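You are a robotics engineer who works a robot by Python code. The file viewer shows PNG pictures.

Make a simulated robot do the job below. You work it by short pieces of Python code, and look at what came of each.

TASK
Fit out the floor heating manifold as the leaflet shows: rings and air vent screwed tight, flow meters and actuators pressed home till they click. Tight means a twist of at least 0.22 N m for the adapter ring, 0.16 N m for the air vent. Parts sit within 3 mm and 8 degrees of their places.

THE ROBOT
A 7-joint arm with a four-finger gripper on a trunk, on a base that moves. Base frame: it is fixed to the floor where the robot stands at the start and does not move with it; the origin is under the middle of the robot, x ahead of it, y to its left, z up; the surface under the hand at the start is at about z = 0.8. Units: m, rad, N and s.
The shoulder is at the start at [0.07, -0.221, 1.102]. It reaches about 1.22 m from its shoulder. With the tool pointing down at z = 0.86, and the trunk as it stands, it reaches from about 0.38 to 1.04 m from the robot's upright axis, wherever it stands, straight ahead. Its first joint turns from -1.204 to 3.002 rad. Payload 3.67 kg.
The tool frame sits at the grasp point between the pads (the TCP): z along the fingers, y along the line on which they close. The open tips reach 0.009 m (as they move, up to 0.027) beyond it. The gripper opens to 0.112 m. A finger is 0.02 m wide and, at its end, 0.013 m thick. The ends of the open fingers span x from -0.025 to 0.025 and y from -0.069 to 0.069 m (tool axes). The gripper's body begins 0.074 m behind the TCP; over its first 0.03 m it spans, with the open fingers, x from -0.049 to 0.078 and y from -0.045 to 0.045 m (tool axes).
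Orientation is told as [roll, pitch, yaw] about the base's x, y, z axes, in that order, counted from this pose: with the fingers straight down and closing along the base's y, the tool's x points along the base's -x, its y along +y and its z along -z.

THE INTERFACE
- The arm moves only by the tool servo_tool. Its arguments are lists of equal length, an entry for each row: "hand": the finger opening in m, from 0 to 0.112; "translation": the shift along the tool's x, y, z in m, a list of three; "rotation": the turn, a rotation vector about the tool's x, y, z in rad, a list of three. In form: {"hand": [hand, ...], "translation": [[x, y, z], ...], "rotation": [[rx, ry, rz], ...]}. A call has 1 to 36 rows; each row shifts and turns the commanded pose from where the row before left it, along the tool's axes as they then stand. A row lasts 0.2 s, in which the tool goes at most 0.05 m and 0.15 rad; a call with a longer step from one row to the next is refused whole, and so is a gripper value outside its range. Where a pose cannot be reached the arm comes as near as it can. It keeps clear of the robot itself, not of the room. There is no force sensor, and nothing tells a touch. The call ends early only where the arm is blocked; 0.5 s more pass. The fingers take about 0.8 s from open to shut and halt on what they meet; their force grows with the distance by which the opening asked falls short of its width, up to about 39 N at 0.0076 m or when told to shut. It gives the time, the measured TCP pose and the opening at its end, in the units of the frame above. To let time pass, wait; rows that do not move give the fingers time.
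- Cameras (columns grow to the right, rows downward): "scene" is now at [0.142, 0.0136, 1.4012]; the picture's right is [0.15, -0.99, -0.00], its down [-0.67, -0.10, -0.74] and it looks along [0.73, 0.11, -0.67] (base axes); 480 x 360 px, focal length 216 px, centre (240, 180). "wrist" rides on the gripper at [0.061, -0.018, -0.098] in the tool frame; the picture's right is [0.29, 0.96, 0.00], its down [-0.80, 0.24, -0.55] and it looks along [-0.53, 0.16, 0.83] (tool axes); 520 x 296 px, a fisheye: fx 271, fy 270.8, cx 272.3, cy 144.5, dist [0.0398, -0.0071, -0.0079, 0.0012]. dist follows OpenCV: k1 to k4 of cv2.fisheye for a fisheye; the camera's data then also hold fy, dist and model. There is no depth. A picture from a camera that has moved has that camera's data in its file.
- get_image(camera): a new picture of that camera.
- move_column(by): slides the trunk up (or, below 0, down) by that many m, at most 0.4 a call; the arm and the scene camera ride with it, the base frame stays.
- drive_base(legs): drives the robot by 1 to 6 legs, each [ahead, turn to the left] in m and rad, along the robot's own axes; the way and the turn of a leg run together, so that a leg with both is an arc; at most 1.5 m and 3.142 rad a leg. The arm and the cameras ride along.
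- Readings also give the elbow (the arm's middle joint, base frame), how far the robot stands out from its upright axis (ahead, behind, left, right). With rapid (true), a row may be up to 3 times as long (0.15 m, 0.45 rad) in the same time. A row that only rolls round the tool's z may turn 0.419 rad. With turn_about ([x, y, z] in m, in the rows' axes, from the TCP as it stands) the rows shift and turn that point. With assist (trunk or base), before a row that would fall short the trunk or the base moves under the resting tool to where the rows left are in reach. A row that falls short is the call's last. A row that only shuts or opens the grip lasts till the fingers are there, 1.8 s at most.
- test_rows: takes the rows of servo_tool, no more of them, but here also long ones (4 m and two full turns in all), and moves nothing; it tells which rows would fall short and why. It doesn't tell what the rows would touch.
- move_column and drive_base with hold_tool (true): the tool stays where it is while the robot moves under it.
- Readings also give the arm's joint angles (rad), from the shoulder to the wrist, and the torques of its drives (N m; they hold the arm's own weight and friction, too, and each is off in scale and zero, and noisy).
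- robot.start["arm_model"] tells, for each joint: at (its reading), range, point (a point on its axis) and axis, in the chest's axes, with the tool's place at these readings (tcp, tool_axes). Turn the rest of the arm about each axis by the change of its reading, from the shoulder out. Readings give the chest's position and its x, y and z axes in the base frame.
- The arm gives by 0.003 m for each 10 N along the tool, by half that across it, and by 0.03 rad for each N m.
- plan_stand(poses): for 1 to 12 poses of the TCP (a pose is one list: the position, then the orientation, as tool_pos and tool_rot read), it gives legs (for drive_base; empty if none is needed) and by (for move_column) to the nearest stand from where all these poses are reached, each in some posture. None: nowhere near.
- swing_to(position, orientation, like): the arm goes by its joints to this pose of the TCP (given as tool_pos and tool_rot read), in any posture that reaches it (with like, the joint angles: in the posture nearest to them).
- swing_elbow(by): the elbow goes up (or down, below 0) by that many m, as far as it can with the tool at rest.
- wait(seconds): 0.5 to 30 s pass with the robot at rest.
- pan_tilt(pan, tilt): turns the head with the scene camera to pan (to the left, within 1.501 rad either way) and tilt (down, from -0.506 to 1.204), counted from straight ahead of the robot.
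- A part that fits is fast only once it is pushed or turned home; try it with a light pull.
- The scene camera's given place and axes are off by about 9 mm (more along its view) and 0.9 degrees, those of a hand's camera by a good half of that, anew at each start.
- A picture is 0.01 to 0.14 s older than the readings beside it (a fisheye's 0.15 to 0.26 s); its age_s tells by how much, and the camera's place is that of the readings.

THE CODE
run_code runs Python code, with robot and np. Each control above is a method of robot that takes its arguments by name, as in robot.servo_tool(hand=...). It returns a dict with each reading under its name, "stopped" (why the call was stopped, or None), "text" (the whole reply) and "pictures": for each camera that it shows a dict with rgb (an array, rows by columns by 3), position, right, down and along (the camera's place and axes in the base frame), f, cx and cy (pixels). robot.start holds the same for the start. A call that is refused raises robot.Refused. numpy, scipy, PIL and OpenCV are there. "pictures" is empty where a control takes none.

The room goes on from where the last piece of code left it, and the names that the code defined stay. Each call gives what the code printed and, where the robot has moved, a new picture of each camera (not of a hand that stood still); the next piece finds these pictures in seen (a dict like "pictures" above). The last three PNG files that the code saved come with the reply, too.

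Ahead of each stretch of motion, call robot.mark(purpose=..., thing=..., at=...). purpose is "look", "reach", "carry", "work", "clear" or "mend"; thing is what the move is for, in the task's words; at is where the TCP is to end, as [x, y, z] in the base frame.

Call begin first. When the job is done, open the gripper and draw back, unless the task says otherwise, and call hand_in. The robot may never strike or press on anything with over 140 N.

Request:
begin()

```text
The code runs in /workdir/runs/start0.
time: 0.0
tool_pos: [0.6339, 0.043, 1.0799]
tool_rot: [-0.001, -0.001, 0.0]
grip_width: 0.1123
joint angles: [2.74, -0.038, 0.511, 1.869, -0.204, -0.911, 0.616]
joint torques: [25.3, 15.66, 6.04, -11.56, 0.15, 0.16, -0.23]
elbow: [0.3034, -0.1846, 1.5658]
trunk travel left (down, up): [-0.55, 0.29]
robot x, y, heading: [0.0035, 0.0009, -0.003]
stands out: [0.703, 0.28, 0.3, 0.3]
chest position: [0.001, -0.0006, 1.1023]
chest axes: [[1.0, 0.0, -0.0002], [0.0, 1.0, 0.0002], [0.0002, -0.0002, 1.0]]
head pan, tilt: [0.15, 0.738]
at 0 s; pictures: scene, wrist
```

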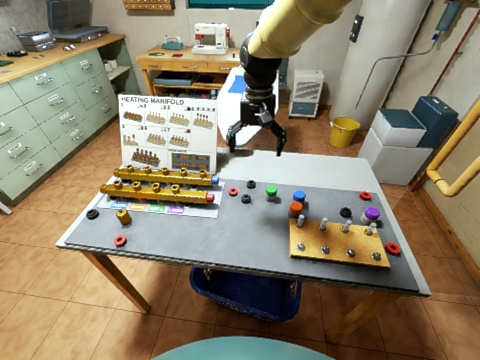

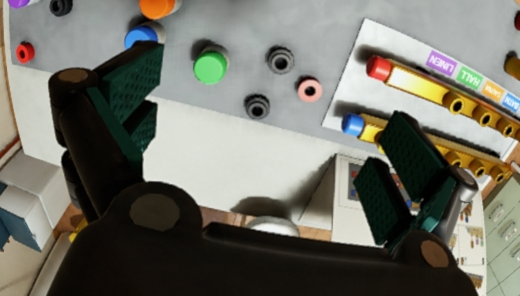

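```python
import numpy as np, cv2, json
from PIL import Image
print(robot.start.keys())
for k,v in robot.start.items():
    if k!='pictures': print(k, v)
for c,p in robot.start['pictures'].items():
    print(c,{k:(v if k!='rgb' else v.shape) for k,v in p.items()})
def save(img,name,box=None,s=3):
    if box: img=img[box[1]:box[3],box[0]:box[2]]
    Image.fromarray(cv2.resize(img,None,fx=s,fy=s,interpolation=cv2.INTER_CUBIC)).save(name)
im=robot.start['pictures']['scene']['rgb']
save(im,'a.png',(80,85,250,235),7)
save(im,'b.png',(210,160,440,300),5)
save(robot.start['pictures']['wrist']['rgb'],'c.png',None,2.5)
```

```text
dict_keys(['stopped', 'text', 'time', 'tool_pos', 'tool_rot', 'grip_width', 'joint angles', 'joint torques', 'elbow', 'trunk travel left (down, up)', 'robot x, y, heading', 'stands out', 'chest position', 'chest axes', 'head pan, tilt', 'pictures', 'arm_model'])
stopped None
text time: 0.0
tool_pos: [0.6339, 0.043, 1.0799]
tool_rot: [-0.001, -0.001, 0.0]
grip_width: 0.1123
joint angles: [2.74, -0.038, 0.511, 1.869, -0.204, -0.911, 0.616]
joint torques: [25.3, 15.66, 6.04, -11.56, 0.15, 0.16, -0.23]
elbow: [0.3034, -0.1846, 1.5658]
trunk travel left (down, up): [-0.55, 0.29]
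robot x, y, heading: [0.0035, 0.0009, -0.003]
stands out: [0.703, 0.28, 0.3, 0.3]
chest position: [0.001, -0.0006, 1.1023]
chest axes: [[1.0, 0.0, -0.0002], [0.0, 1.0, 0.0002], [0.0002, -0.0002, 1.0]]
head pan, tilt: [0.15, 0.738]
time 0.0
tool_pos [0.6339, 0.043, 1.0799]
tool_rot [-0.001, -0.001, 0.0]
grip_width 0.1123
joint angles [2.74, -0.038, 0.511, 1.869, -0.204, -0.911, 0.616]
joint torques [25.3, 15.66, 6.04, -11.56, 0.15, 0.16, -0.23]
elbow [0.3034, -0.1846, 1.5658]
trunk travel left (down, up) [-0.55, 0.29]
robot x, y, heading [0.0035, 0.0009, -0.003]
stands out [0.703, 0.28, 0.3, 0.3]
chest position [0.001, -0.0006, 1.1023]
chest axes [[1.0, 0.0, -0.0002], [0.0, 1.0, 0.0002], [0.0002, -0.0002, 1.0]]
head pan, tilt [0.15, 0.738]
arm_model {'at': [2.73947, -0.03927, 0.51191, 1.8689, -0.20438, -0.91054, 0.6154], 'range': [[-1.15192, 2.96706], [-0.40143, 2.56563], [-2.56563, 2.56563], [0.03491, 2.51327], [-2.86234, 2.86234], [-2.00713, 2.00713], [-3.00197, 3.00197]], 'point': [[0.0698, -0.136, 0.0001], [0.0698, -0.2213, 0.0001], [0.1308, -0.2152, 0.1436], [0.3022, -0.1829, 0.4652], [0.4234, -0.1062, 0.3993], [0.6339, 0.0427, 0.1992], [0.634, 0.0427, 0.1442]], 'axis': [[0.0, -1.0, 0.0002], [0.9203, -0.0001, -0.3912], [0.3909, 0.0393, 0.9196], [-0.4642, 0.8712, 0.1601], [0.645, 0.4563, -0.613], [0.5777, -0.8162, 0.0003], [0.0004, 0.0, -1.0]], 'slides': [False, False, False, False, False, False, False], 'tcp': [0.634, 0.0427, -0.0223], 'tool_axes': [[-1.0, -0.0005, -0.0004], [-0.0005, 1.0, 0.0], [0.0004, 0.0, -1.0]]}
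scene {'position': array([0.142 , 0.0136, 1.4012]), 'right': array([ 1.495e-01, -9.888e-01, -2.000e-04]), 'down': array([-0.6654, -0.1004, -0.7397]), 'along': array([ 0.7314,  0.1107, -0.6729]), 'f': 215.5, 'cx': 240.0, 'cy': 180.0, 'age_s': 0.018, 'rgb': (360, 480, 3)}
wrist {'position': array([0.5729, 0.0241, 1.1763]), 'right': array([-0.288 ,  0.9576, -0.    ]), 'down': array([0.797 , 0.2398, 0.5543]), 'along': array([ 0.5307,  0.1597, -0.8324]), 'f': 271.0, 'cx': 272.3, 'cy': 144.5, 'fy': 270.8, 'dist': array([ 0.0398, -0.0071, -0.0079,  0.0012]), 'model': 'fisheye', 'age_s': 0.189, 'rgb': (296, 520, 3)}
at 0 s; pictures: a.png, b.png, c.png
```

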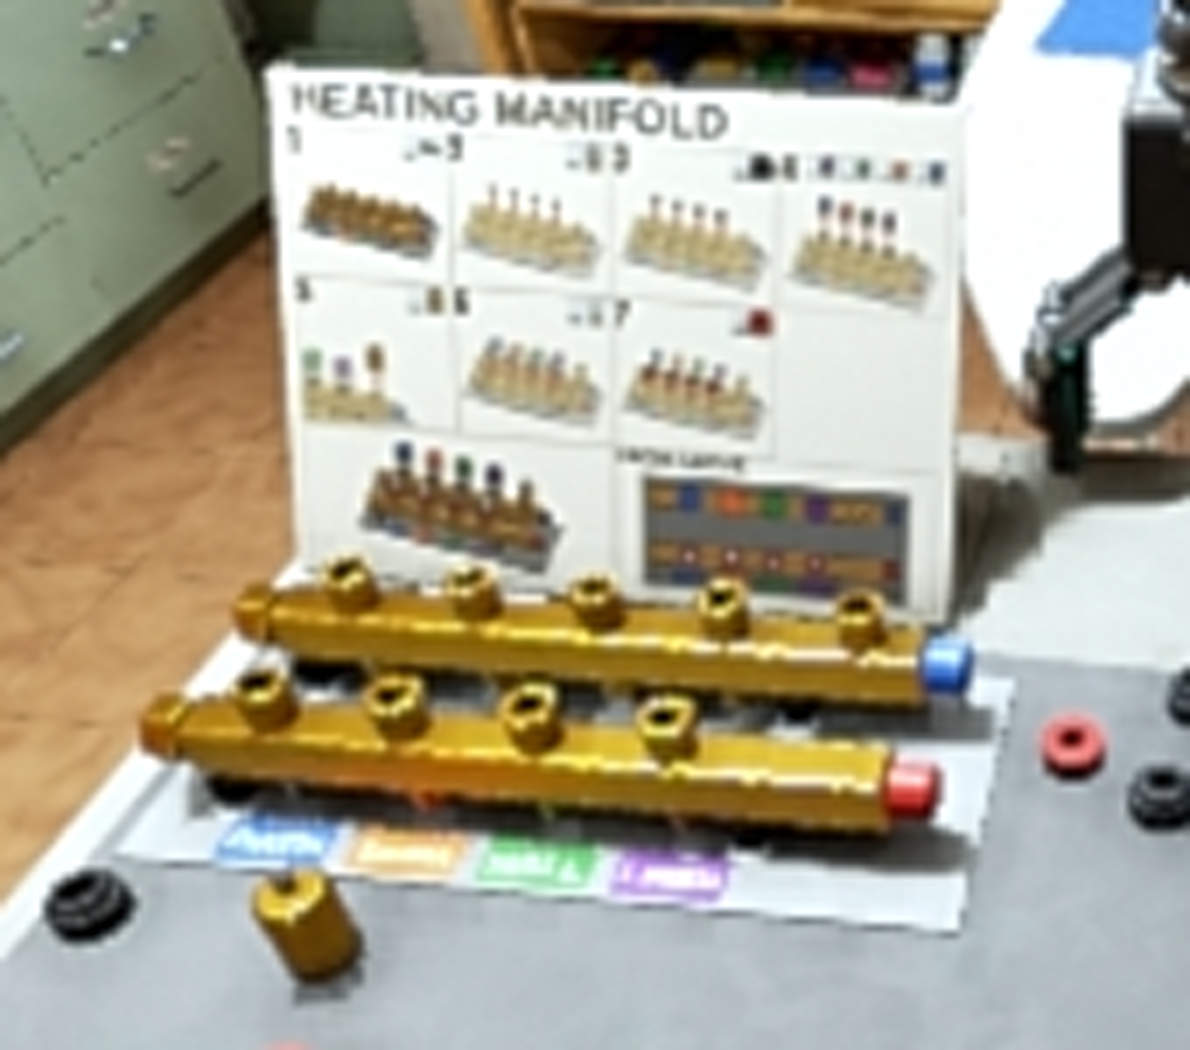

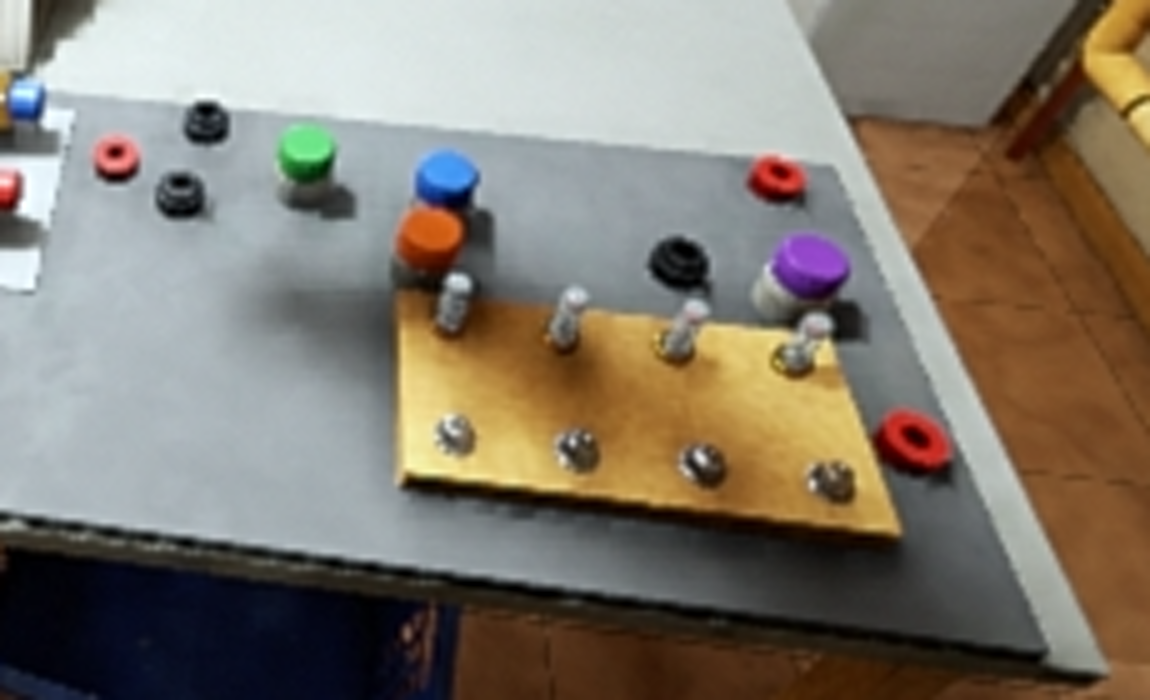

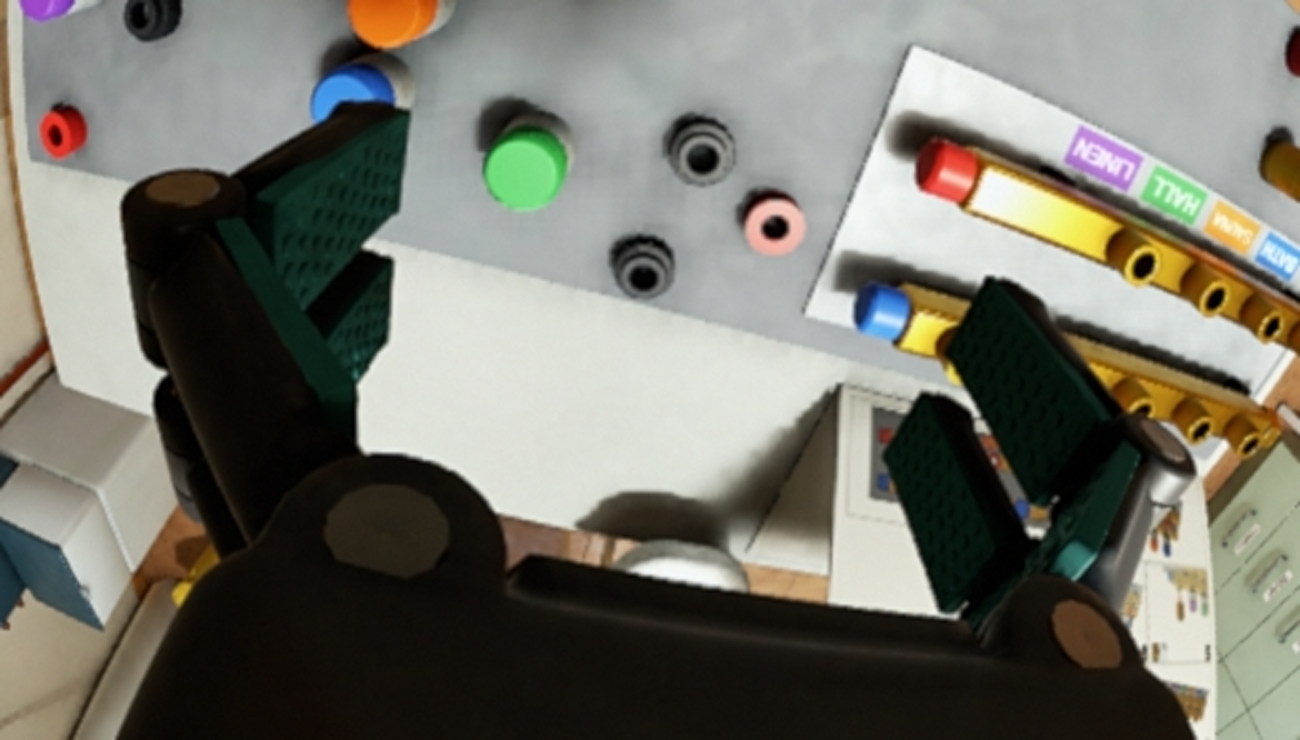

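```python
from scipy.spatial.transform import Rotation as Rot
def ray(p,u,v):
    if p.get('model')=='fisheye':
        K=np.array([[p['f'],0,p['cx']],[0,p['fy'],p['cy']],[0,0,1]])
        x,y=(u-p['cx'])/p['f'],(v-p['cy'])/p['fy']
        td=np.hypot(x,y); k=p['dist']; t=td
        for i in range(20):
            f=t*(1+k[0]*t**2+k[1]*t**4+k[2]*t**6+k[3]*t**8)-td
            df=1+3*k[0]*t**2+5*k[1]*t**4+7*k[2]*t**6+9*k[3]*t**8
            t-=f/df
        s=np.sin(t)/max(td,1e-9)
        d=np.array([x*s,y*s,np.cos(t)])
    else:
        d=np.array([(u-p['cx'])/p['f'],(v-p['cy'])/p['f'],1.])
    w=d[0]*np.array(p['right'])+d[1]*np.array(p['down'])+d[2]*np.array(p['along'])
    return w/np.linalg.norm(w)
def onz(p,u,v,z):
    d=ray(p,u,v); o=np.array(p['position']); return o+d*(z-o[2])/d[2]
def proj(p,X):
    X=np.atleast_2d(X)-np.array(p['position'])
    c=np.stack([X@p['right'],X@p['down'],X@p['along']],1)
    if p.get('model')=='fisheye':
        r=np.hypot(c[:,0],c[:,1]); t=np.arctan2(r,c[:,2]); k=p['dist']
        td=t*(1+k[0]*t**2+k[1]*t**4+k[2]*t**6+k[3]*t**8)
        s=td/np.maximum(r,1e-12)
        return np.stack([p['cx']+p['f']*c[:,0]*s,p['cy']+p['fy']*c[:,1]*s],1)
    return np.stack([p['cx']+p['f']*c[:,0]/c[:,2],p['cy']+p['f']*c[:,1]/c[:,2]],1)
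def tri(obs):
    A=np.zeros((3,3));b=np.zeros(3)
    for p,u,v in obs:
        d=ray(p,u,v);M=np.eye(3)-np.outer(d,d);A+=M;b+=M@np.array(p['position'])
    X=np.linalg.solve(A,b)
    return X,[np.round(proj(p,X)[0]-[u,v],1).tolist() for p,u,v in obs]
np.set_printoptions(precision=4,suppress=True,linewidth=150)
S0=robot.start['pictures']['scene'];W0=robot.start['pictures']['wrist']
def A(x,y): return (80+(x+.5)/7-.5,85+(y+.5)/7-.5)
def B(x,y): return (210+(x+.5)/5-.5,160+(y+.5)/5-.5)
def C(x,y): return ((x+.5)/2.5-.5,(y+.5)/2.5-.5)
for n,s,w in [('red1',B(116,153),C(774,226)),('blk',B(180,184),C(702,158)),('blk2',B(206,112),C(643,276)),('green',B(307,148),C(524,171)),('red2',B(777,173),C(60,133)),('platecorner',A(958,931),C(912,45)),('platecorner2',A(1015,680),C(806,314)),('front4',A(666,715),C(1143,264)),('front3',A(530,703),C(1214,297)),('front2',A(395,693),C(1269,326)),('back1',A(346,573),C(1249,441)),('back2',A(470,582),C(1199,427))]:
    print(n,*tri([(S0,*s),(W0,*w)]))
for n,s in [('leafTL',A(268,66)),('leafTR',A(968,103)),('leafBR',A(948,625)),('vent',A(315,965)),('blk',A(90,910)),('red',(120,241)),('tabFL',(56,245)),('tabFR',(431,294)),('boardFL',B(402,487)),('boardFR',B(900,540))]:
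    print(n,onz(S0,*s,0.8))
```

```text
red1 [0.6907 0.1174 0.8399] [[1.6, 0.6], [4.2, 2.1]]
blk [0.6639 0.0674 0.8446] [[1.4, 0.3], [3.9, 1.3]]
blk2 [0.7324 0.0564 0.853 ] [[1.5, 0.2], [4.1, 1.2]]
green [ 0.6827 -0.0159  0.8764] [[0.8, -0.1], [2.5, 0.1]]
red2 [ 0.7299 -0.3421  0.8499] [[-0.6, 0.6], [-1.4, 1.0]]
platecorner [0.5756 0.1554 0.8186] [[1.2, 0.5], [2.9, 1.7]]
platecorner2 [0.7438 0.1598 0.8264] [[1.5, 0.9], [3.7, 2.5]]
front4 [0.6269 0.3075 0.8878] [[1.2, 1.4], [2.7, 3.4]]
front3 [0.626  0.3777 0.8859] [[1.1, 1.6], [2.4, 3.5]]
front2 [0.6262 0.4503 0.882 ] [[1.0, 1.6], [1.9, 3.3]]
back1 [0.7146 0.5282 0.8771] [[0.9, 1.9], [1.6, 3.5]]
back2 [0.7164 0.4562 0.8785] [[0.9, 1.8], [1.8, 3.6]]
leafTL [1.5944 1.146  0.8   ]
leafTR [1.6081 0.3932 0.8   ]
leafBR [0.8181 0.2242 0.8   ]
vent [0.5242 0.4695 0.8   ]
blk [0.5387 0.5998 0.8   ]
red [0.4554 0.4449 0.8   ]
tabFL [0.4125 0.6342 0.8   ]
tabFR [ 0.4311 -0.4489  0.8   ]
boardFL [ 0.4809 -0.0856  0.8   ]
boardFR [ 0.4907 -0.3671  0.8   ]
at 0 s; pictures: none, as the robot has not moved
```

```python
R0=np.diag([-1.,1,-1])
def Rof(rpy): return Rot.from_euler('xyz',rpy).as_matrix()@R0
def rpyof(R): return Rot.from_matrix(R@R0.T).as_euler('xyz')
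AM=robot.start['arm_model']
def fk(q,all=False):
    R=np.eye(3);t=np.zeros(3);pts=[];axs=[]
    for i in range(7):
        a=np.array(AM['axis'][i]);a=a/np.linalg.norm(a);p=np.array(AM['point'][i])
        pts.append(R@p+t);axs.append(R@a)
        Ri=Rot.from_rotvec(a*(q[i]-AM['at'][i])).as_matrix()
        t=R@(p-Ri@p)+t;R=R@Ri
    P=R@np.array(AM['tcp'])+t;Rt=R@np.array(AM['tool_axes']).T
    return (P,Rt,np.array(pts),np.array(axs)) if all else (P,Rt)
print(fk(robot.start['joint angles'],True))
poses=[[0.715,0.53,0.9,0,0,0],[0.715,0.53,1.0,0,0,0],[0.54,0.60,0.83,0,0,0],[0.73,-0.35,0.83,0,0,0],[0.52,-0.39,0.83,0,0,0],[0.51,-0.11,0.85,0,0,0],[0.46,0.44,0.83,0,0,0],[0.73,0.55,1.05,0,-0.7,0]]
r=robot.plan_stand(poses=poses);print(r['text'])
for P in poses:
    Rc=Rof(robot.start['tool_rot']);d=Rc.T@(np.array(P[:3])-robot.start['tool_pos']);rv=Rot.from_matrix(Rc.T@Rof(P[3:])).as_rotvec()
    r=robot.test_rows(hand=[0.112],translation=[d.tolist()],rotation=[rv.tolist()]);print(P,r['text'])
```

```text
(array([ 0.6342,  0.0419, -0.0218]), array([[-1.    ,  0.0017,  0.0003],
       [ 0.0017,  1.    ,  0.0007],
       [-0.0003,  0.0007, -1.    ]]), array([[ 0.0698, -0.136 ,  0.0001],
       [ 0.0698, -0.2213,  0.0001],
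       [ 0.1307, -0.2154,  0.1436],
       [ 0.302 , -0.1836,  0.4654],
       [ 0.4233, -0.107 ,  0.3996],
       [ 0.6341,  0.0418,  0.1997],
       [ 0.6342,  0.0418,  0.1447]]), array([[ 0.    , -1.    ,  0.0002],
       [ 0.9205, -0.0001, -0.3907],
       [ 0.3904,  0.038 ,  0.9198],
       [-0.4631,  0.8716,  0.1605],
       [ 0.6459,  0.4559, -0.6123],
       [ 0.5765, -0.8171, -0.0004],
       [ 0.0003,  0.0007, -1.    ]]))
legs: [[0.0, 1.374], [0.3824, 0.0], [0.0, -1.374]]
by: -0.1
[0.715, 0.53, 0.9, 0, 0, 0] would fall short: row 1 (row 1: joint 2 at its end (1 is at the shoulder); short by 0.066 m and 0.0 rad; no clear posture reaches the last pose from here; it does with the tool turned by [0.524, 0.0, 0.0] rad about the base axes; with assist the robot looks for a place from which the rows are in reach)
[0.715, 0.53, 1.0, 0, 0, 0] would fall short: row 1 (row 1: joint 2 at its end (1 is at the shoulder); short by 0.068 m and 0.0 rad; no clear posture reaches the last pose from here; it does with the tool turned by [0.524, 0.0, 0.0] rad about the base axes; with assist the robot looks for a place from which the rows are in reach)
[0.54, 0.6, 0.83, 0, 0, 0] would fall short: row 1 (row 1: joint 2 at its end (1 is at the shoulder); short by 0.111 m and 0.0 rad; no clear posture reaches the last pose from here; it does with the tool turned by [0.524, 0.0, 0.0] rad about the base axes; with assist the robot looks for a place from which the rows are in reach)
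[0.73, -0.35, 0.83, 0, 0, 0] every row is in reach
[0.52, -0.39, 0.83, 0, 0, 0] every row is in reach
[0.51, -0.11, 0.85, 0, 0, 0] every row is in reach
[0.46, 0.44, 0.83, 0, 0, 0] every row is in reach
[0.73, 0.55, 1.05, 0, -0.7, 0] would fall short: row 1 (row 1: joint 2 at its end (1 is at the shoulder); short by 0.056 m and 0.087 rad; no clear posture reaches the last pose from here; it does with the tool turned by [0.192, 0.0, 0.175] rad about the base axes; with assist the robot looks for a place from which the rows are in reach)
at 0 s; pictures: scene, wrist
```

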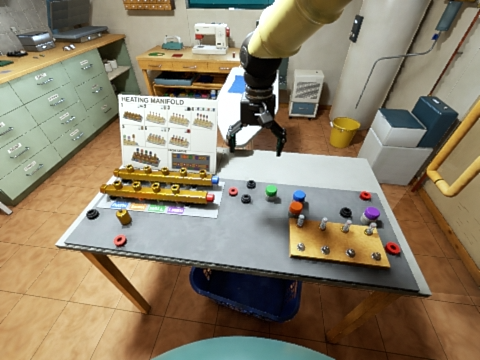

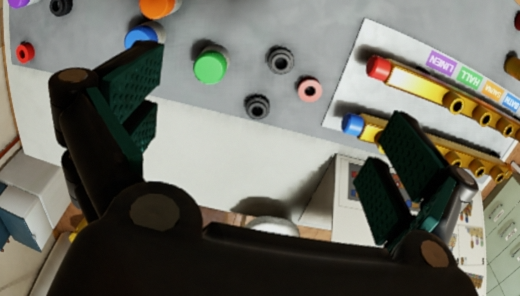

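```python
from scipy.optimize import least_squares
RNG=np.array(AM['range'])
def ik(P,R,q0,w=0.02):
    mid=RNG.mean(1);hw=(RNG[:,1]-RNG[:,0])/2
    def f(q):
        p,r=fk(q)
        return np.r_[(p-P)*10,Rot.from_matrix(r@R.T).as_rotvec()*3,w*((q-mid)/hw)**4]
    s=least_squares(f,np.clip(q0,RNG[:,0]+1e-3,RNG[:,1]-1e-3),bounds=(RNG[:,0],RNG[:,1]))
    p,r=fk(s.x)
    return s.x,np.linalg.norm(p-P)
q0=np.array(robot.start['joint angles'])
for (bx,by,h,dz) in [(0,0,0.45,0),(0,0,0.6,0),(0,0,0.6,0.1),(0.07,0.04,0.6,0),(0.07,0.375,0,-0.1),(0.03,0.2,0.3,0)]:
    print('base',bx,by,h,dz)
    Rb=Rot.from_euler('z',h).as_matrix()
    for P in poses+[[0.715,0.25,0.9,0,0,0]]:
        q,e=ik(Rb.T@(np.array(P[:3])-[bx,by,1.102+dz]),Rb.T@Rof(P[3:]),q0)
        print('  ',P,np.round(q,2),round(e,4),'margin',np.round(np.minimum(q-RNG[:,0],RNG[:,1]-q).min(),2))
```

```text
base 0 0 0.45 0
   [0.715, 0.53, 0.9, 0, 0, 0] [ 1.84  0.02  1.12  1.09 -1.12 -1.32  1.4 ] 0.0 margin 0.42
   [0.715, 0.53, 1.0, 0, 0, 0] [ 1.97  0.    1.1   1.06 -0.99 -1.39  1.35] 0.0 margin 0.4
   [0.54, 0.6, 0.83, 0, 0, 0] [ 1.69 -0.1   1.29  1.23 -1.35 -1.34  1.74] 0.0 margin 0.3
   [0.73, -0.35, 0.83, 0, 0, 0] [ 2.27  0.13 -0.86  2.    0.99 -0.68 -1.13] 0.0 margin 0.51
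   [0.52, -0.39, 0.83, 0, 0, 0] [ 2.24  0.11 -1.08  2.41  1.43 -0.72 -1.84] 0.0 margin 0.1
   [0.51, -0.11, 0.85, 0, 0, 0] [ 2.59 -0.09 -0.35  2.51  1.01 -0.3  -0.81] 0.0151 margin 0.0
   [0.46, 0.44, 0.83, 0, 0, 0] [ 1.89  0.1   1.14  1.8  -1.33 -1.13  2.02] 0.0 margin 0.5
   [0.73, 0.55, 1.05, 0, -0.7, 0] [ 2.05 -0.04  1.11  1.28 -1.67 -1.37  1.75] 0.0 margin 0.36
   [0.715, 0.25, 0.9, 0, 0, 0] [ 2.1   0.48  0.89  1.75 -1.15 -1.11  1.46] 0.0 margin 0.76
base 0 0 0.6 0
   [0.715, 0.53, 0.9, 0, 0, 0] [ 1.94  0.18  0.94  1.23 -1.01 -1.22  1.43] 0.0 margin 0.58
   [0.715, 0.53, 1.0, 0, 0, 0] [ 2.07  0.16  0.92  1.2  -0.89 -1.3   1.38] 0.0 margin 0.56
   [0.54, 0.6, 0.83, 0, 0, 0] [ 1.8   0.06  1.14  1.35 -1.24 -1.22  1.78] 0.0 margin 0.46
   [0.73, -0.35, 0.83, 0, 0, 0] [ 2.15  0.18 -1.08  2.04  1.21 -0.84 -1.33] 0.0 margin 0.48
   [0.52, -0.39, 0.83, 0, 0, 0] [ 2.09  0.23 -1.27  2.42  1.52 -0.92 -1.95] 0.0 margin 0.09
   [0.51, -0.11, 0.85, 0, 0, 0] [ 2.49 -0.11 -0.61  2.51  1.16 -0.47 -1.01] 0.0323 margin 0.0
   [0.46, 0.44, 0.83, 0, 0, 0] [ 2.01  0.21  0.98  1.88 -1.26 -1.    2.05] 0.0 margin 0.61
   [0.73, 0.55, 1.05, 0, -0.7, 0] [ 2.14  0.1   0.94  1.4  -1.59 -1.3   1.82] 0.0 margin 0.5
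   [0.715, 0.25, 0.9, 0, 0, 0] [ 2.13  0.69  0.85  1.85 -1.22 -1.15  1.52] 0.0 margin 0.67
base 0 0 0.6 0.1
   [0.715, 0.53, 0.9, 0, 0, 0] [ 1.8   0.18  0.97  1.22 -1.13 -1.15  1.47] 0.0 margin 0.58
   [0.715, 0.53, 1.0, 0, 0, 0] [ 1.94  0.18  0.94  1.23 -1.01 -1.22  1.43] 0.0 margin 0.58
   [0.54, 0.6, 0.83, 0, 0, 0] [ 1.64  0.05  1.16  1.31 -1.39 -1.19  1.81] 0.0 margin 0.46
   [0.73, -0.35, 0.83, 0, 0, 0] [ 2.07  0.3  -0.93  2.    1.33 -0.69 -1.42] 0.0 margin 0.52
   [0.52, -0.39, 0.83, 0, 0, 0] [ 2.88  0.78 -1.12  2.37 -2.2  -0.08  1.54] 0.0 margin 0.09
   [0.51, -0.11, 0.85, 0, 0, 0] [ 2.57  0.74 -0.26  2.51  1.26  0.46 -1.29] 0.0177 margin 0.0
   [0.46, 0.44, 0.83, 0, 0, 0] [ 1.83  0.2   0.97  1.84 -1.45 -0.98  2.12] 0.0 margin 0.6
   [0.73, 0.55, 1.05, 0, -0.7, 0] [ 2.03  0.09  0.92  1.43 -1.71 -1.26  1.93] 0.0 margin 0.49
   [0.715, 0.25, 0.9, 0, 0, 0] [ 2.04  0.64  0.76  1.83 -1.29 -1.    1.56] 0.0 margin 0.68
base 0.07 0.04 0.6 0
   [0.715, 0.53, 0.9, 0, 0, 0] [ 2.01  0.24  0.95  1.49 -1.06 -1.15  1.6 ] 0.0 margin 0.64
   [0.715, 0.53, 1.0, 0, 0, 0] [ 2.13  0.24  0.96  1.46 -0.95 -1.24  1.54] 0.0 margin 0.64
   [0.54, 0.6, 0.83, 0, 0, 0] [ 1.85  0.08  1.13  1.56 -1.27 -1.17  1.96] 0.0 margin 0.48
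   [0.73, -0.35, 0.83, 0, 0, 0] [ 2.11  0.21 -1.18  2.15  1.33 -0.88 -1.57] 0.0 margin 0.36
   [0.52, -0.39, 0.83, 0, 0, 0] [ 2.    0.35 -1.37  2.48 -1.56  1.05  0.95] 0.0 margin 0.03
   [0.51, -0.11, 0.85, 0, 0, 0] [ 2.33 -0.17 -0.8   2.51  1.19 -0.71 -1.17] 0.0785 margin 0.0
   [0.46, 0.44, 0.83, 0, 0, 0] [ 2.06  0.18  0.97  2.05 -1.3  -0.94  2.23] 0.0 margin 0.47
   [0.73, 0.55, 1.05, 0, -0.7, 0] [ 2.23  0.13  0.95  1.62 -1.59 -1.33  1.97] 0.0 margin 0.53
   [0.715, 0.25, 0.9, 0, 0, 0] [ 2.15  0.78  0.89  2.05 -1.31 -1.18  1.68] 0.0 margin 0.46
base 0.07 0.375 0 -0.1
   [0.715, 0.53, 0.9, 0, 0, 0] [ 2.12  0.19  1.17  1.75 -1.06 -1.24  1.36] 0.0 margin 0.59
   [0.715, 0.53, 1.0, 0, 0, 0] [ 2.24  0.2   1.21  1.68 -0.93 -1.34  1.28] 0.0 margin 0.6
   [0.54, 0.6, 0.83, 0, 0, 0] [ 2.02  0.06  1.3   2.   -1.23 -1.18  1.81] 0.0 margin 0.47
   [0.73, -0.35, 0.83, 0, 0, 0] [ 2.22  0.18 -0.91  1.51  0.74 -1.   -1.21] 0.0 margin 0.58
   [0.52, -0.39, 0.83, 0, 0, 0] [ 2.2   0.18 -1.2   1.84  1.   -1.01 -1.73] 0.0 margin 0.58
   [0.51, -0.11, 0.85, 0, 0, 0] [ 2.63 -0.1  -0.78  2.34  0.76 -0.63 -1.34] 0.0 margin 0.18
   [0.46, 0.44, 0.83, 0, 0, 0] [ 2.13  0.32  1.23  2.4  -1.28 -1.1   1.91] 0.0 margin 0.11
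   [0.73, 0.55, 1.05, 0, -0.7, 0] [ 2.29  0.2   1.3   1.92 -1.64 -1.31  1.72] 0.0 margin 0.6
   [0.715, 0.25, 0.9, 0, 0, 0] [ 2.22  0.69  1.02  2.02 -1.16 -1.29  1.13] 0.0 margin 0.49
base 0.03 0.2 0.3 0
   [0.715, 0.53, 0.9, 0, 0, 0] [ 1.98  0.19  1.05  1.57 -1.13 -1.17  1.48] 0.0 margin 0.59
   [0.715, 0.53, 1.0, 0, 0, 0] [ 2.11  0.19  1.07  1.54 -1.   -1.25  1.42] 0.0 margin 0.59
   [0.54, 0.6, 0.83, 0, 0, 0] [ 1.83  0.06  1.2   1.74 -1.35 -1.19  1.89] 0.0 margin 0.46
   [0.73, -0.35, 0.83, 0, 0, 0] [ 2.14  0.21 -0.99  1.82  1.04 -0.84 -1.35] 0.0 margin 0.61
   [0.52, -0.39, 0.83, 0, 0, 0] [ 2.13  0.27 -1.21  2.16  1.32 -0.87 -1.93] 0.0 margin 0.36
   [0.51, -0.11, 0.85, 0, 0, 0] [ 2.5  -0.02 -0.71  2.51  1.25 -0.43 -1.52] 0.0074 margin 0.0
   [0.46, 0.44, 0.83, 0, 0, 0] [ 2.    0.23  1.07  2.19 -1.43 -1.02  2.11] 0.0 margin 0.33
   [0.73, 0.55, 1.05, 0, -0.7, 0] [ 2.2   0.13  1.09  1.75 -1.7  -1.29  1.89] 0.0 margin 0.53
   [0.715, 0.25, 0.9, 0, 0, 0] [ 2.13  0.7   0.91  2.   -1.28 -1.16  1.4 ] 0.0 margin 0.51
at 0 s; pictures: none, as the robot has not moved
```

```python
print(onz(S0,60,178,0),onz(S0,130,112,0),onz(S0,0,225,0))
robot.mark(purpose="reach",thing="manifold and its parts",at=[0.64,0.40,1.08])
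r=robot.drive_base(legs=[[0,1.55],[0.33,0],[0,-1.50]])
print(r['text'])
```

```text
[1.4313 1.9865 0.    ] [2.9006 2.0772 0.    ] [0.8636 2.0311 0.    ]
time: 9.4
tool_pos: [0.6422, 0.4015, 1.0791]
tool_rot: [0.001, 0.0, 0.052]
grip_width: 0.1123
joint angles: [2.74, -0.038, 0.511, 1.869, -0.202, -0.909, 0.614]
joint torques: [25.35, 14.3, 6.59, -12.49, 0.2, 0.16, -0.12]
elbow: [0.3208, 0.1623, 1.5679]
trunk travel left (down, up): [-0.55, 0.29]
robot x, y, heading: [0.0143, 0.3302, 0.051]
stands out: [0.703, 0.28, 0.3, 0.3]
chest position: [0.0112, 0.3282, 1.1024]
chest axes: [[0.9987, 0.0513, -0.0001], [-0.0513, 0.9987, 0.0004], [0.0001, -0.0004, 1.0]]
head pan, tilt: [0.15, 0.738]
at 9 s; pictures: scene, wrist
```

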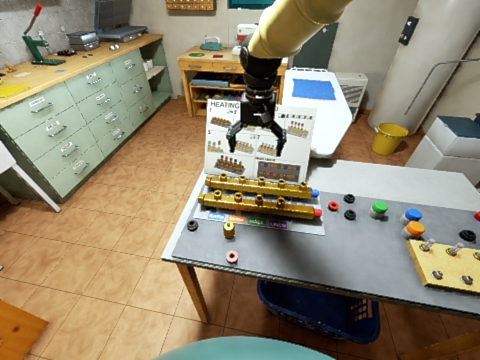

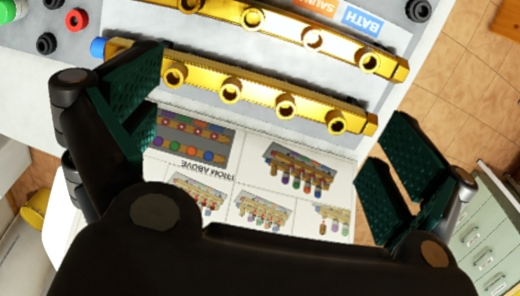

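```python
import pickle
LOG=[]
def keep(p,tag,r=None):
    p=dict(p);p['tag']=tag
    if r is not None: p['tool_pos']=np.array(r['tool_pos']);p['tool_rot']=np.array(r['tool_rot']);p['grip']=r['grip_width']
    LOG.append(p);return p
W0=keep(W0,'W0',robot.start)
S1=dict(seen['scene']);W1=keep(seen['wrist'],'W1',r)
print(W1['position'],W1['along'],S1['position'],S1['along'])
save(W1['rgb'][::-1,::-1].copy(),'a.png',(150,50,390,200),6)
save(W1['rgb'],'b.png',(80,0,440,150),4)
save(S1['rgb'],'c.png',(180,90,340,270),6)
```

```text
[0.5825 0.3824 1.1767] [ 0.5218  0.1889 -0.8319] [0.1528 0.3487 1.4013] [ 0.7248  0.1482 -0.6728]
at 9 s; pictures: a.png, b.png, c.png
```

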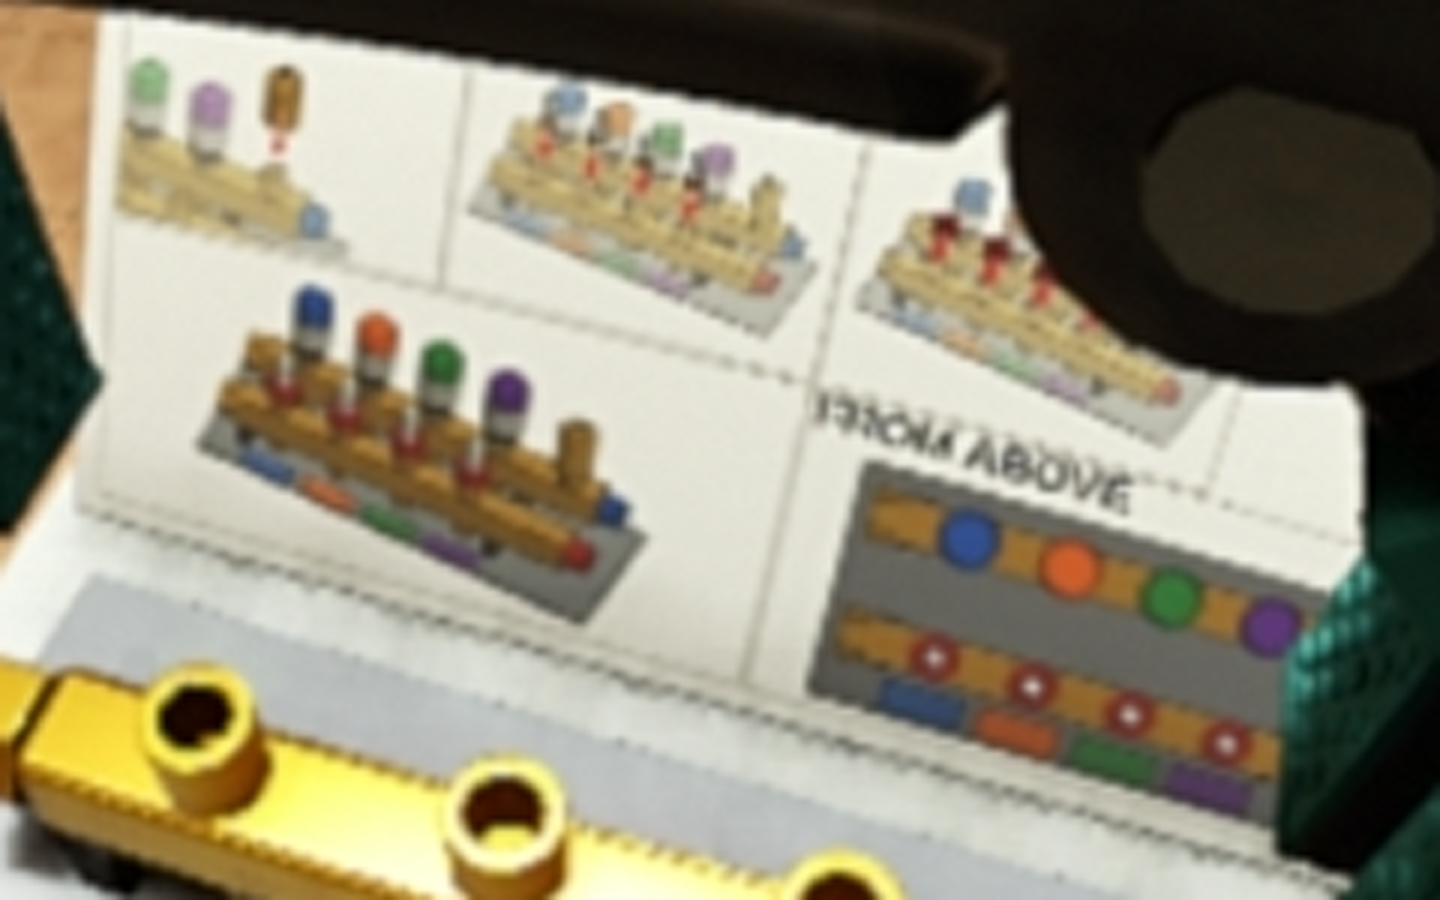

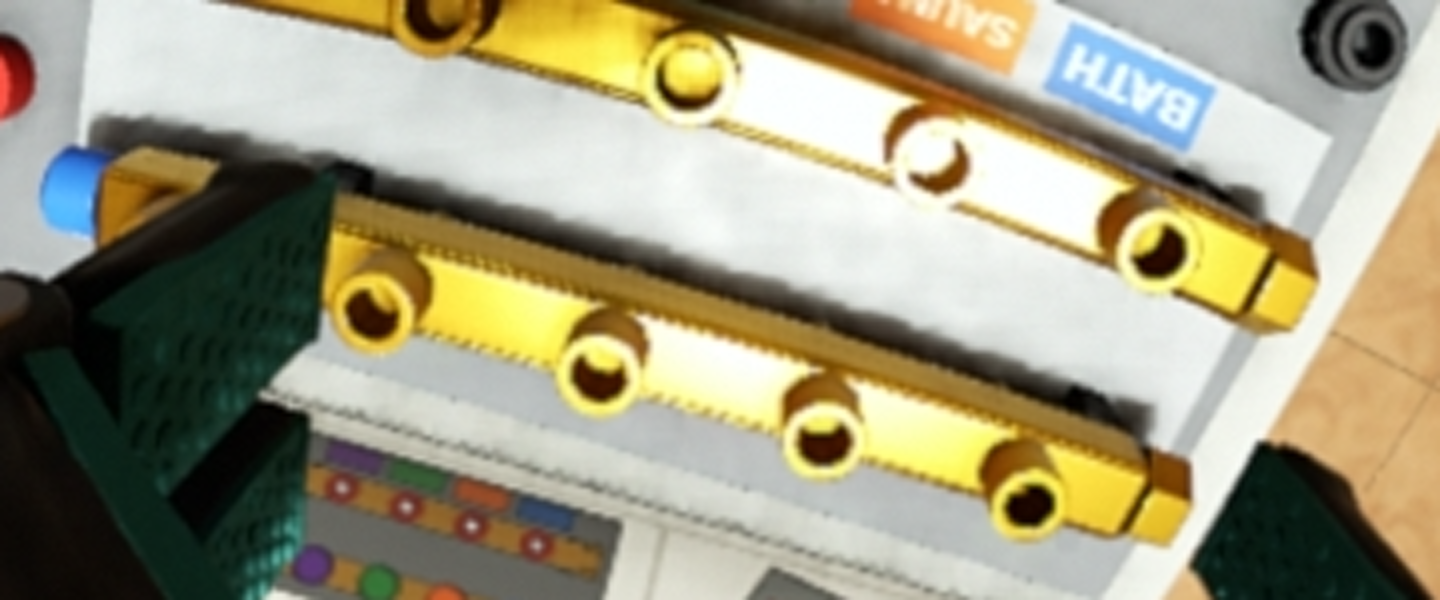

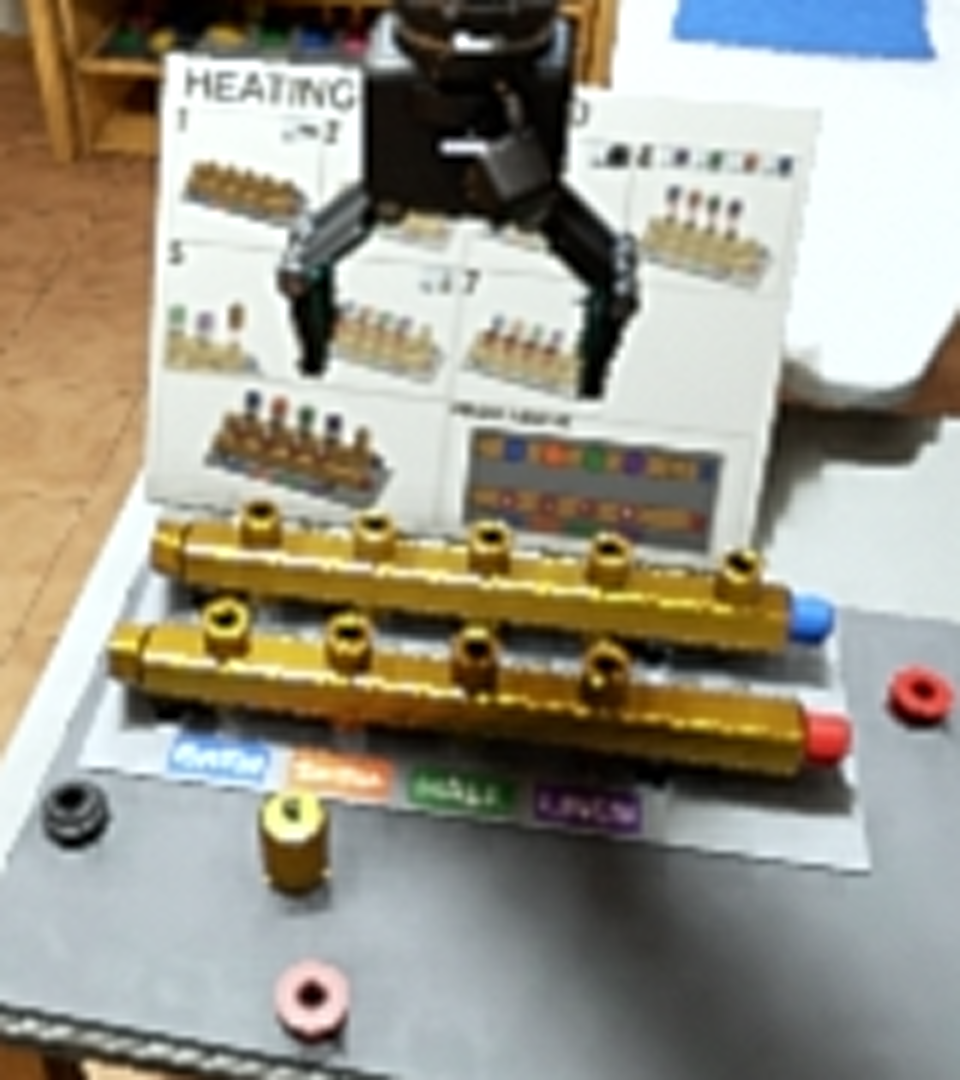

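```python
def D(x,y): return (180+(x+.5)/6-.5,90+(y+.5)/6-.5)
def E(x,y): return (80+(x+.5)/4-.5,(y+.5)/4-.5)
for n,a,b in [('TL',A(268,66),D(165,56)),('TR',A(968,103),D(820,108)),('platecorner',A(958,931),D(870,869)),('front4',A(666,715),D(608,658)),('front1',A(262,688),D(226,616)),('back1',A(346,573),D(259,513)),('back5',A(858,608),D(741,563)),('vent top',A(292,897),D(294,812)),('blk',A(88,893),D(72,797)),('red',(120,240),D(312,992))]:
    print(n,*tri([(S0,*a),(S1,*b)]))
print('back1',tri([(W0,*C(1249,441)),(W1,*E(1026,503))]))
print('front3',tri([(W0,*C(1214,297)),(W1,*E(690,78))]))
print('front2',tri([(W0,*C(1269,326)),(W1,*E(929,164))]))
def campose(p,r):
    R=Rof(r['tool_rot']);return R.T@(p['position']-r['tool_pos']),R.T@np.stack([p['right'],p['down'],p['along']],1)
print(campose(W0,robot.start),campose(W1,r))
print(r.keys())
```

```text
TL [0.9501 0.6435 1.0672] [[-0.0, -0.1], [0.0, 0.1]]
TR [0.9638 0.2264 1.0636] [[0.0, 0.1], [0.0, -0.2]]
platecorner [0.5885 0.1629 0.8083] [[0.1, -0.8], [-0.1, 0.9]]
front4 [0.6359 0.3144 0.8894] [[0.1, -1.0], [-0.1, 1.0]]
front1 [0.6268 0.5233 0.8873] [[0.2, -1.0], [-0.2, 1.1]]
back1 [0.7149 0.5276 0.889 ] [[0.1, -0.6], [-0.1, 0.6]]
back5 [0.7275 0.2438 0.8892] [[0.1, -0.6], [-0.1, 0.6]]
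vent top [0.5296 0.4622 0.8535] [[0.3, -1.3], [-0.2, 1.4]]
blk [0.5401 0.5913 0.8188] [[0.3, -1.0], [-0.2, 1.1]]
red [0.4547 0.4363 0.8166] [[0.4, -1.4], [-0.3, 1.5]]
back1 (array([0.712 , 0.5178, 0.8762]), [[-0.5, 1.3], [0.7, -2.0]])
front3 (array([0.6249, 0.3755, 0.8799]), [[-0.2, 0.5], [0.2, -0.7]])
front2 (array([0.6246, 0.4443, 0.879 ]), [[-0.3, 0.6], [0.4, -1.0]])
(array([ 0.0609, -0.019 , -0.0964]), array([[ 0.288 , -0.7976, -0.5299],
       [ 0.9576,  0.2392,  0.1605],
       [-0.0012, -0.5537,  0.8328]])) (array([ 0.0606, -0.0159, -0.0976]), array([[ 0.29  , -0.7962, -0.5309],
       [ 0.9571,  0.2415,  0.1607],
       [ 0.0002, -0.5548,  0.8321]]))
dict_keys(['stopped', 'text', 'time', 'tool_pos', 'tool_rot', 'grip_width', 'joint angles', 'joint torques', 'elbow', 'trunk travel left (down, up)', 'robot x, y, heading', 'stands out', 'chest position', 'chest axes', 'head pan, tilt', 'pictures'])
at 9 s; pictures: none, as the robot has not moved
```

```python
from scipy.spatial.transform import Slerp
from scipy.ndimage import gaussian_filter1d
class St: pass
st=St(); st.P=np.array(r['tool_pos']); st.R=Rof(r['tool_rot']); st.h=0.112; st.r=r
def Rz(a): return Rot.from_euler('z',a).as_matrix()
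def Rdown(yaw): return Rz(yaw)@R0
def mkrows(samples,P=None,R=None):
    P=st.P if P is None else P; R=st.R if R is None else R
    H=[];T=[];W=[]
    for p,r_,h in samples:
        T.append((R.T@(p-P)).tolist());W.append(Rot.from_matrix(R.T@r_).as_rotvec().tolist());H.append(float(np.clip(h,0,0.112)));P,R=p,r_
    return dict(hand=H,translation=T,rotation=W)
def plan(wps,v=0.045,w=0.135,blend=0.5,ease=True):
    # wps: list of (P,R,h); smooth path through them in rows
    K=[(st.P,st.R,st.h)]+[(np.array(p,float),r_,h) for p,r_,h in wps]
    s=[0]
    for a,b in zip(K[:-1],K[1:]):
        s.append(s[-1]+max(np.linalg.norm(b[0]-a[0])/v,Rot.from_matrix(a[1].T@b[1]).magnitude()/w,1e-3))
    s=np.array(s);L=s[-1];dt=0.02
    t=np.linspace(0,L,max(int(L/dt),10)+1)
    P=np.stack([np.interp(t,s,[k[0][i] for k in K]) for i in range(3)],1)
    Hh=np.interp(t,s,[k[2] for k in K])
    sl=Slerp(s,Rot.from_matrix([k[1] for k in K]))
    if len(K)>2 and blend>0:
        n=min(int(4*blend/dt),len(t)-1)
        Pp=np.vstack([2*P[0]-P[n:0:-1],P,2*P[-1]-P[-2:-n-2:-1]])
        P=gaussian_filter1d(Pp,blend/dt,axis=0,radius=n)[n:-n]
    if ease and L>1.2:
        N=int(np.ceil(L+1.0)); wt=np.ones(N); wt[0]=0.55; wt[-1]=0.45
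    else:
        N=int(np.ceil(L-1e-6)); N=max(N,1); wt=np.ones(N)
    u=np.minimum(np.cumsum(wt)/wt.sum()*L,L)
    out=[(np.array([np.interp(x,t,P[:,i]) for i in range(3)]),sl(x).as_matrix(),float(np.interp(x,t,Hh))) for x in u]
    out[-1]=K[-1]
    return out
def run(samples,verbose=True,**kw):
    assert len(samples)<=36,len(samples)
    r=robot.servo_tool(**mkrows(samples),**kw)
    st.P,st.R,st.h=samples[-1];st.r=r
    if verbose:
        print('t',r['time'],'stop',r['stopped'],'cmd',st.P,'meas-cmd mm',np.round((np.array(r['tool_pos'])-st.P)*1000,1),'rot',np.round(Rot.from_matrix(Rof(r['tool_rot'])@st.R.T).as_rotvec(),4),'grip',r['grip_width'],'q',r['joint angles'])
    return r
def test(samples):
    print(len(samples),robot.test_rows(**mkrows(samples))['text'])
TC=np.array([0.0607,-0.0175,-0.097]); RC=campose(W1,r)[1]
def campred(P,R):
    Rc=R@RC
    return dict(W1,position=P+R@TC,right=Rc[:,0],down=Rc[:,1],along=Rc[:,2])
Pl=np.array([0.79,0.405,1.05]);Rl=Rof([0,-0.55,0])
pp=campred(Pl,Rl)
print(proj(pp,[[0.945,0.54,1.045],[0.945,0.33,1.045],[0.865,0.54,0.895],[0.865,0.33,0.895]]))
sm=plan([(Pl,Rl,0.112)]);test(sm)
robot.mark(purpose="look",thing="leaflet",at=Pl.tolist())
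r=run(sm);print(r['text'],r['pictures'].keys())
W2=keep(robot.get_image(camera='wrist')['pictures']['wrist'],'W2',r)
print(campose(W2,r))
save(W2['rgb'][::-1,::-1].copy(),'a.png',(100,50,400,296),5)
```

```text
[[356.2211 224.9976]
 [156.9777 182.6262]
 [394.7722  73.5497]
 [202.1446  11.8219]]
6 every row is in reach
t 12.1 stop None cmd [0.79  0.405 1.05 ] meas-cmd mm [ 1.2  1.2 -2. ] rot [0.0034 0.003  0.0041] grip 0.1123 q [2.597, -0.019, 0.527, 1.834, -1.073, -0.55, 1.332]
time: 12.1
tool_pos: [0.7912, 0.4062, 1.048]
tool_rot: [0.004, -0.547, 0.002]
grip_width: 0.1123
joint angles: [2.597, -0.019, 0.527, 1.834, -1.073, -0.55, 1.332]
joint torques: [30.08, 13.17, 8.01, -11.91, -0.35, 0.42, -0.23]
elbow: [0.3868, 0.1535, 1.5331]
joints allow a turn about the tool's z of: [1.571, -4.363]
trunk travel left (down, up): [-0.55, 0.29]
robot x, y, heading: [0.0143, 0.3302, 0.052]
stands out: [0.812, 0.28, 0.3, 0.3]
chest position: [0.0113, 0.3282, 1.102]
chest axes: [[0.9986, 0.0524, -0.0002], [-0.0524, 0.9986, 0.0004], [0.0002, -0.0004, 1.0]]
head pan, tilt: [0.15, 0.738] dict_keys([])
(array([ 0.0612, -0.0184, -0.0979]), array([[ 0.2863, -0.7979, -0.5305],
       [ 0.9582,  0.239 ,  0.1577],
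       [ 0.001 , -0.5534,  0.8329]]))
at 12 s; pictures: scene, wrist, a.png
```

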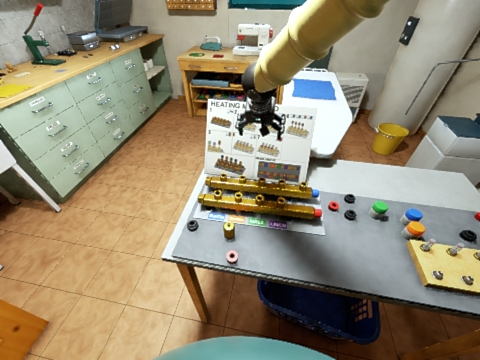

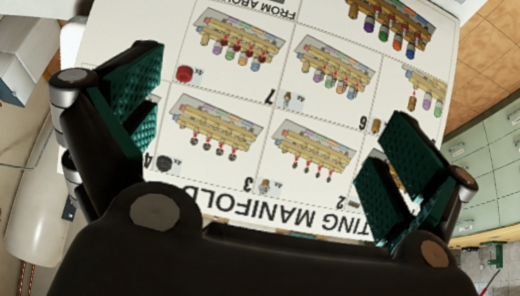

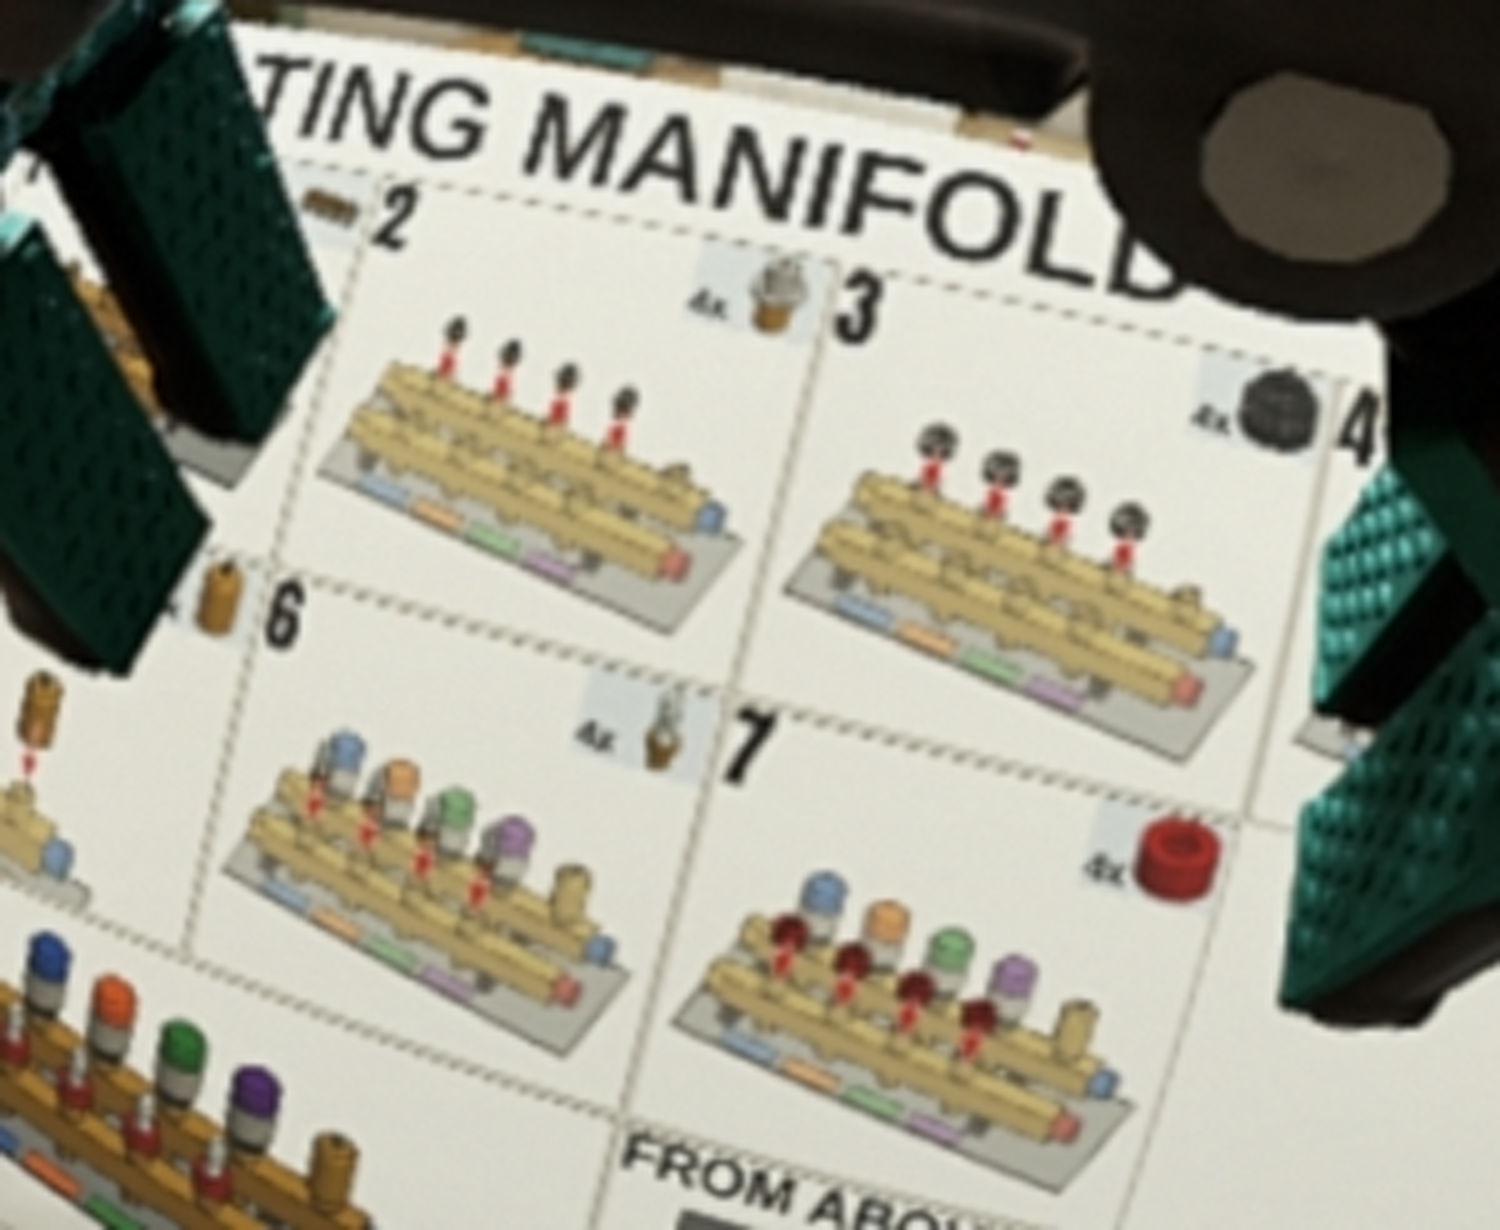

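```python
def snap(tag,n=4,cam='wrist'):
    ps=[robot.get_image(camera=cam) for i in range(n)]
    p=dict(ps[-1]['pictures'][cam]);p['rgb']=np.clip(np.mean([q['pictures'][cam]['rgb'].astype(float) for q in ps],0)+.5,0,255).astype(np.uint8)
    if cam=='wrist':
        p=keep(p,tag,st.r);p['cP']=st.P.copy();p['cR']=st.R.copy();p['q']=np.array(st.r['joint angles'])
    return p
g=robot.get_image(camera='wrist');print(g.keys(),g['text'])
W2=snap('W2',6)
im=W2['rgb'][::-1,::-1].copy()
def crop(im,cx,cy,w,s): 
    return cv2.resize(im[max(cy-w,0):cy+w,max(cx-w,0):cx+w],(2*w*s,2*w*s),interpolation=cv2.INTER_CUBIC)
Image.fromarray(np.vstack([np.hstack([crop(im,254,109,16,14),crop(im,354,132,16,14),crop(im,232,196,16,14)]),np.hstack([crop(im,334,222,16,14),crop(im,144,170,16,14),crop(im,110,195,16,14)])])).save('a.png')
save(im,'b.png',(160,100,370,210),7)
save(im,'c.png',(60,190,250,296),7)
```

```text
dict_keys(['stopped', 'text', 'taken', 'pictures']) taken
at 12 s; pictures: a.png, b.png, c.png
```

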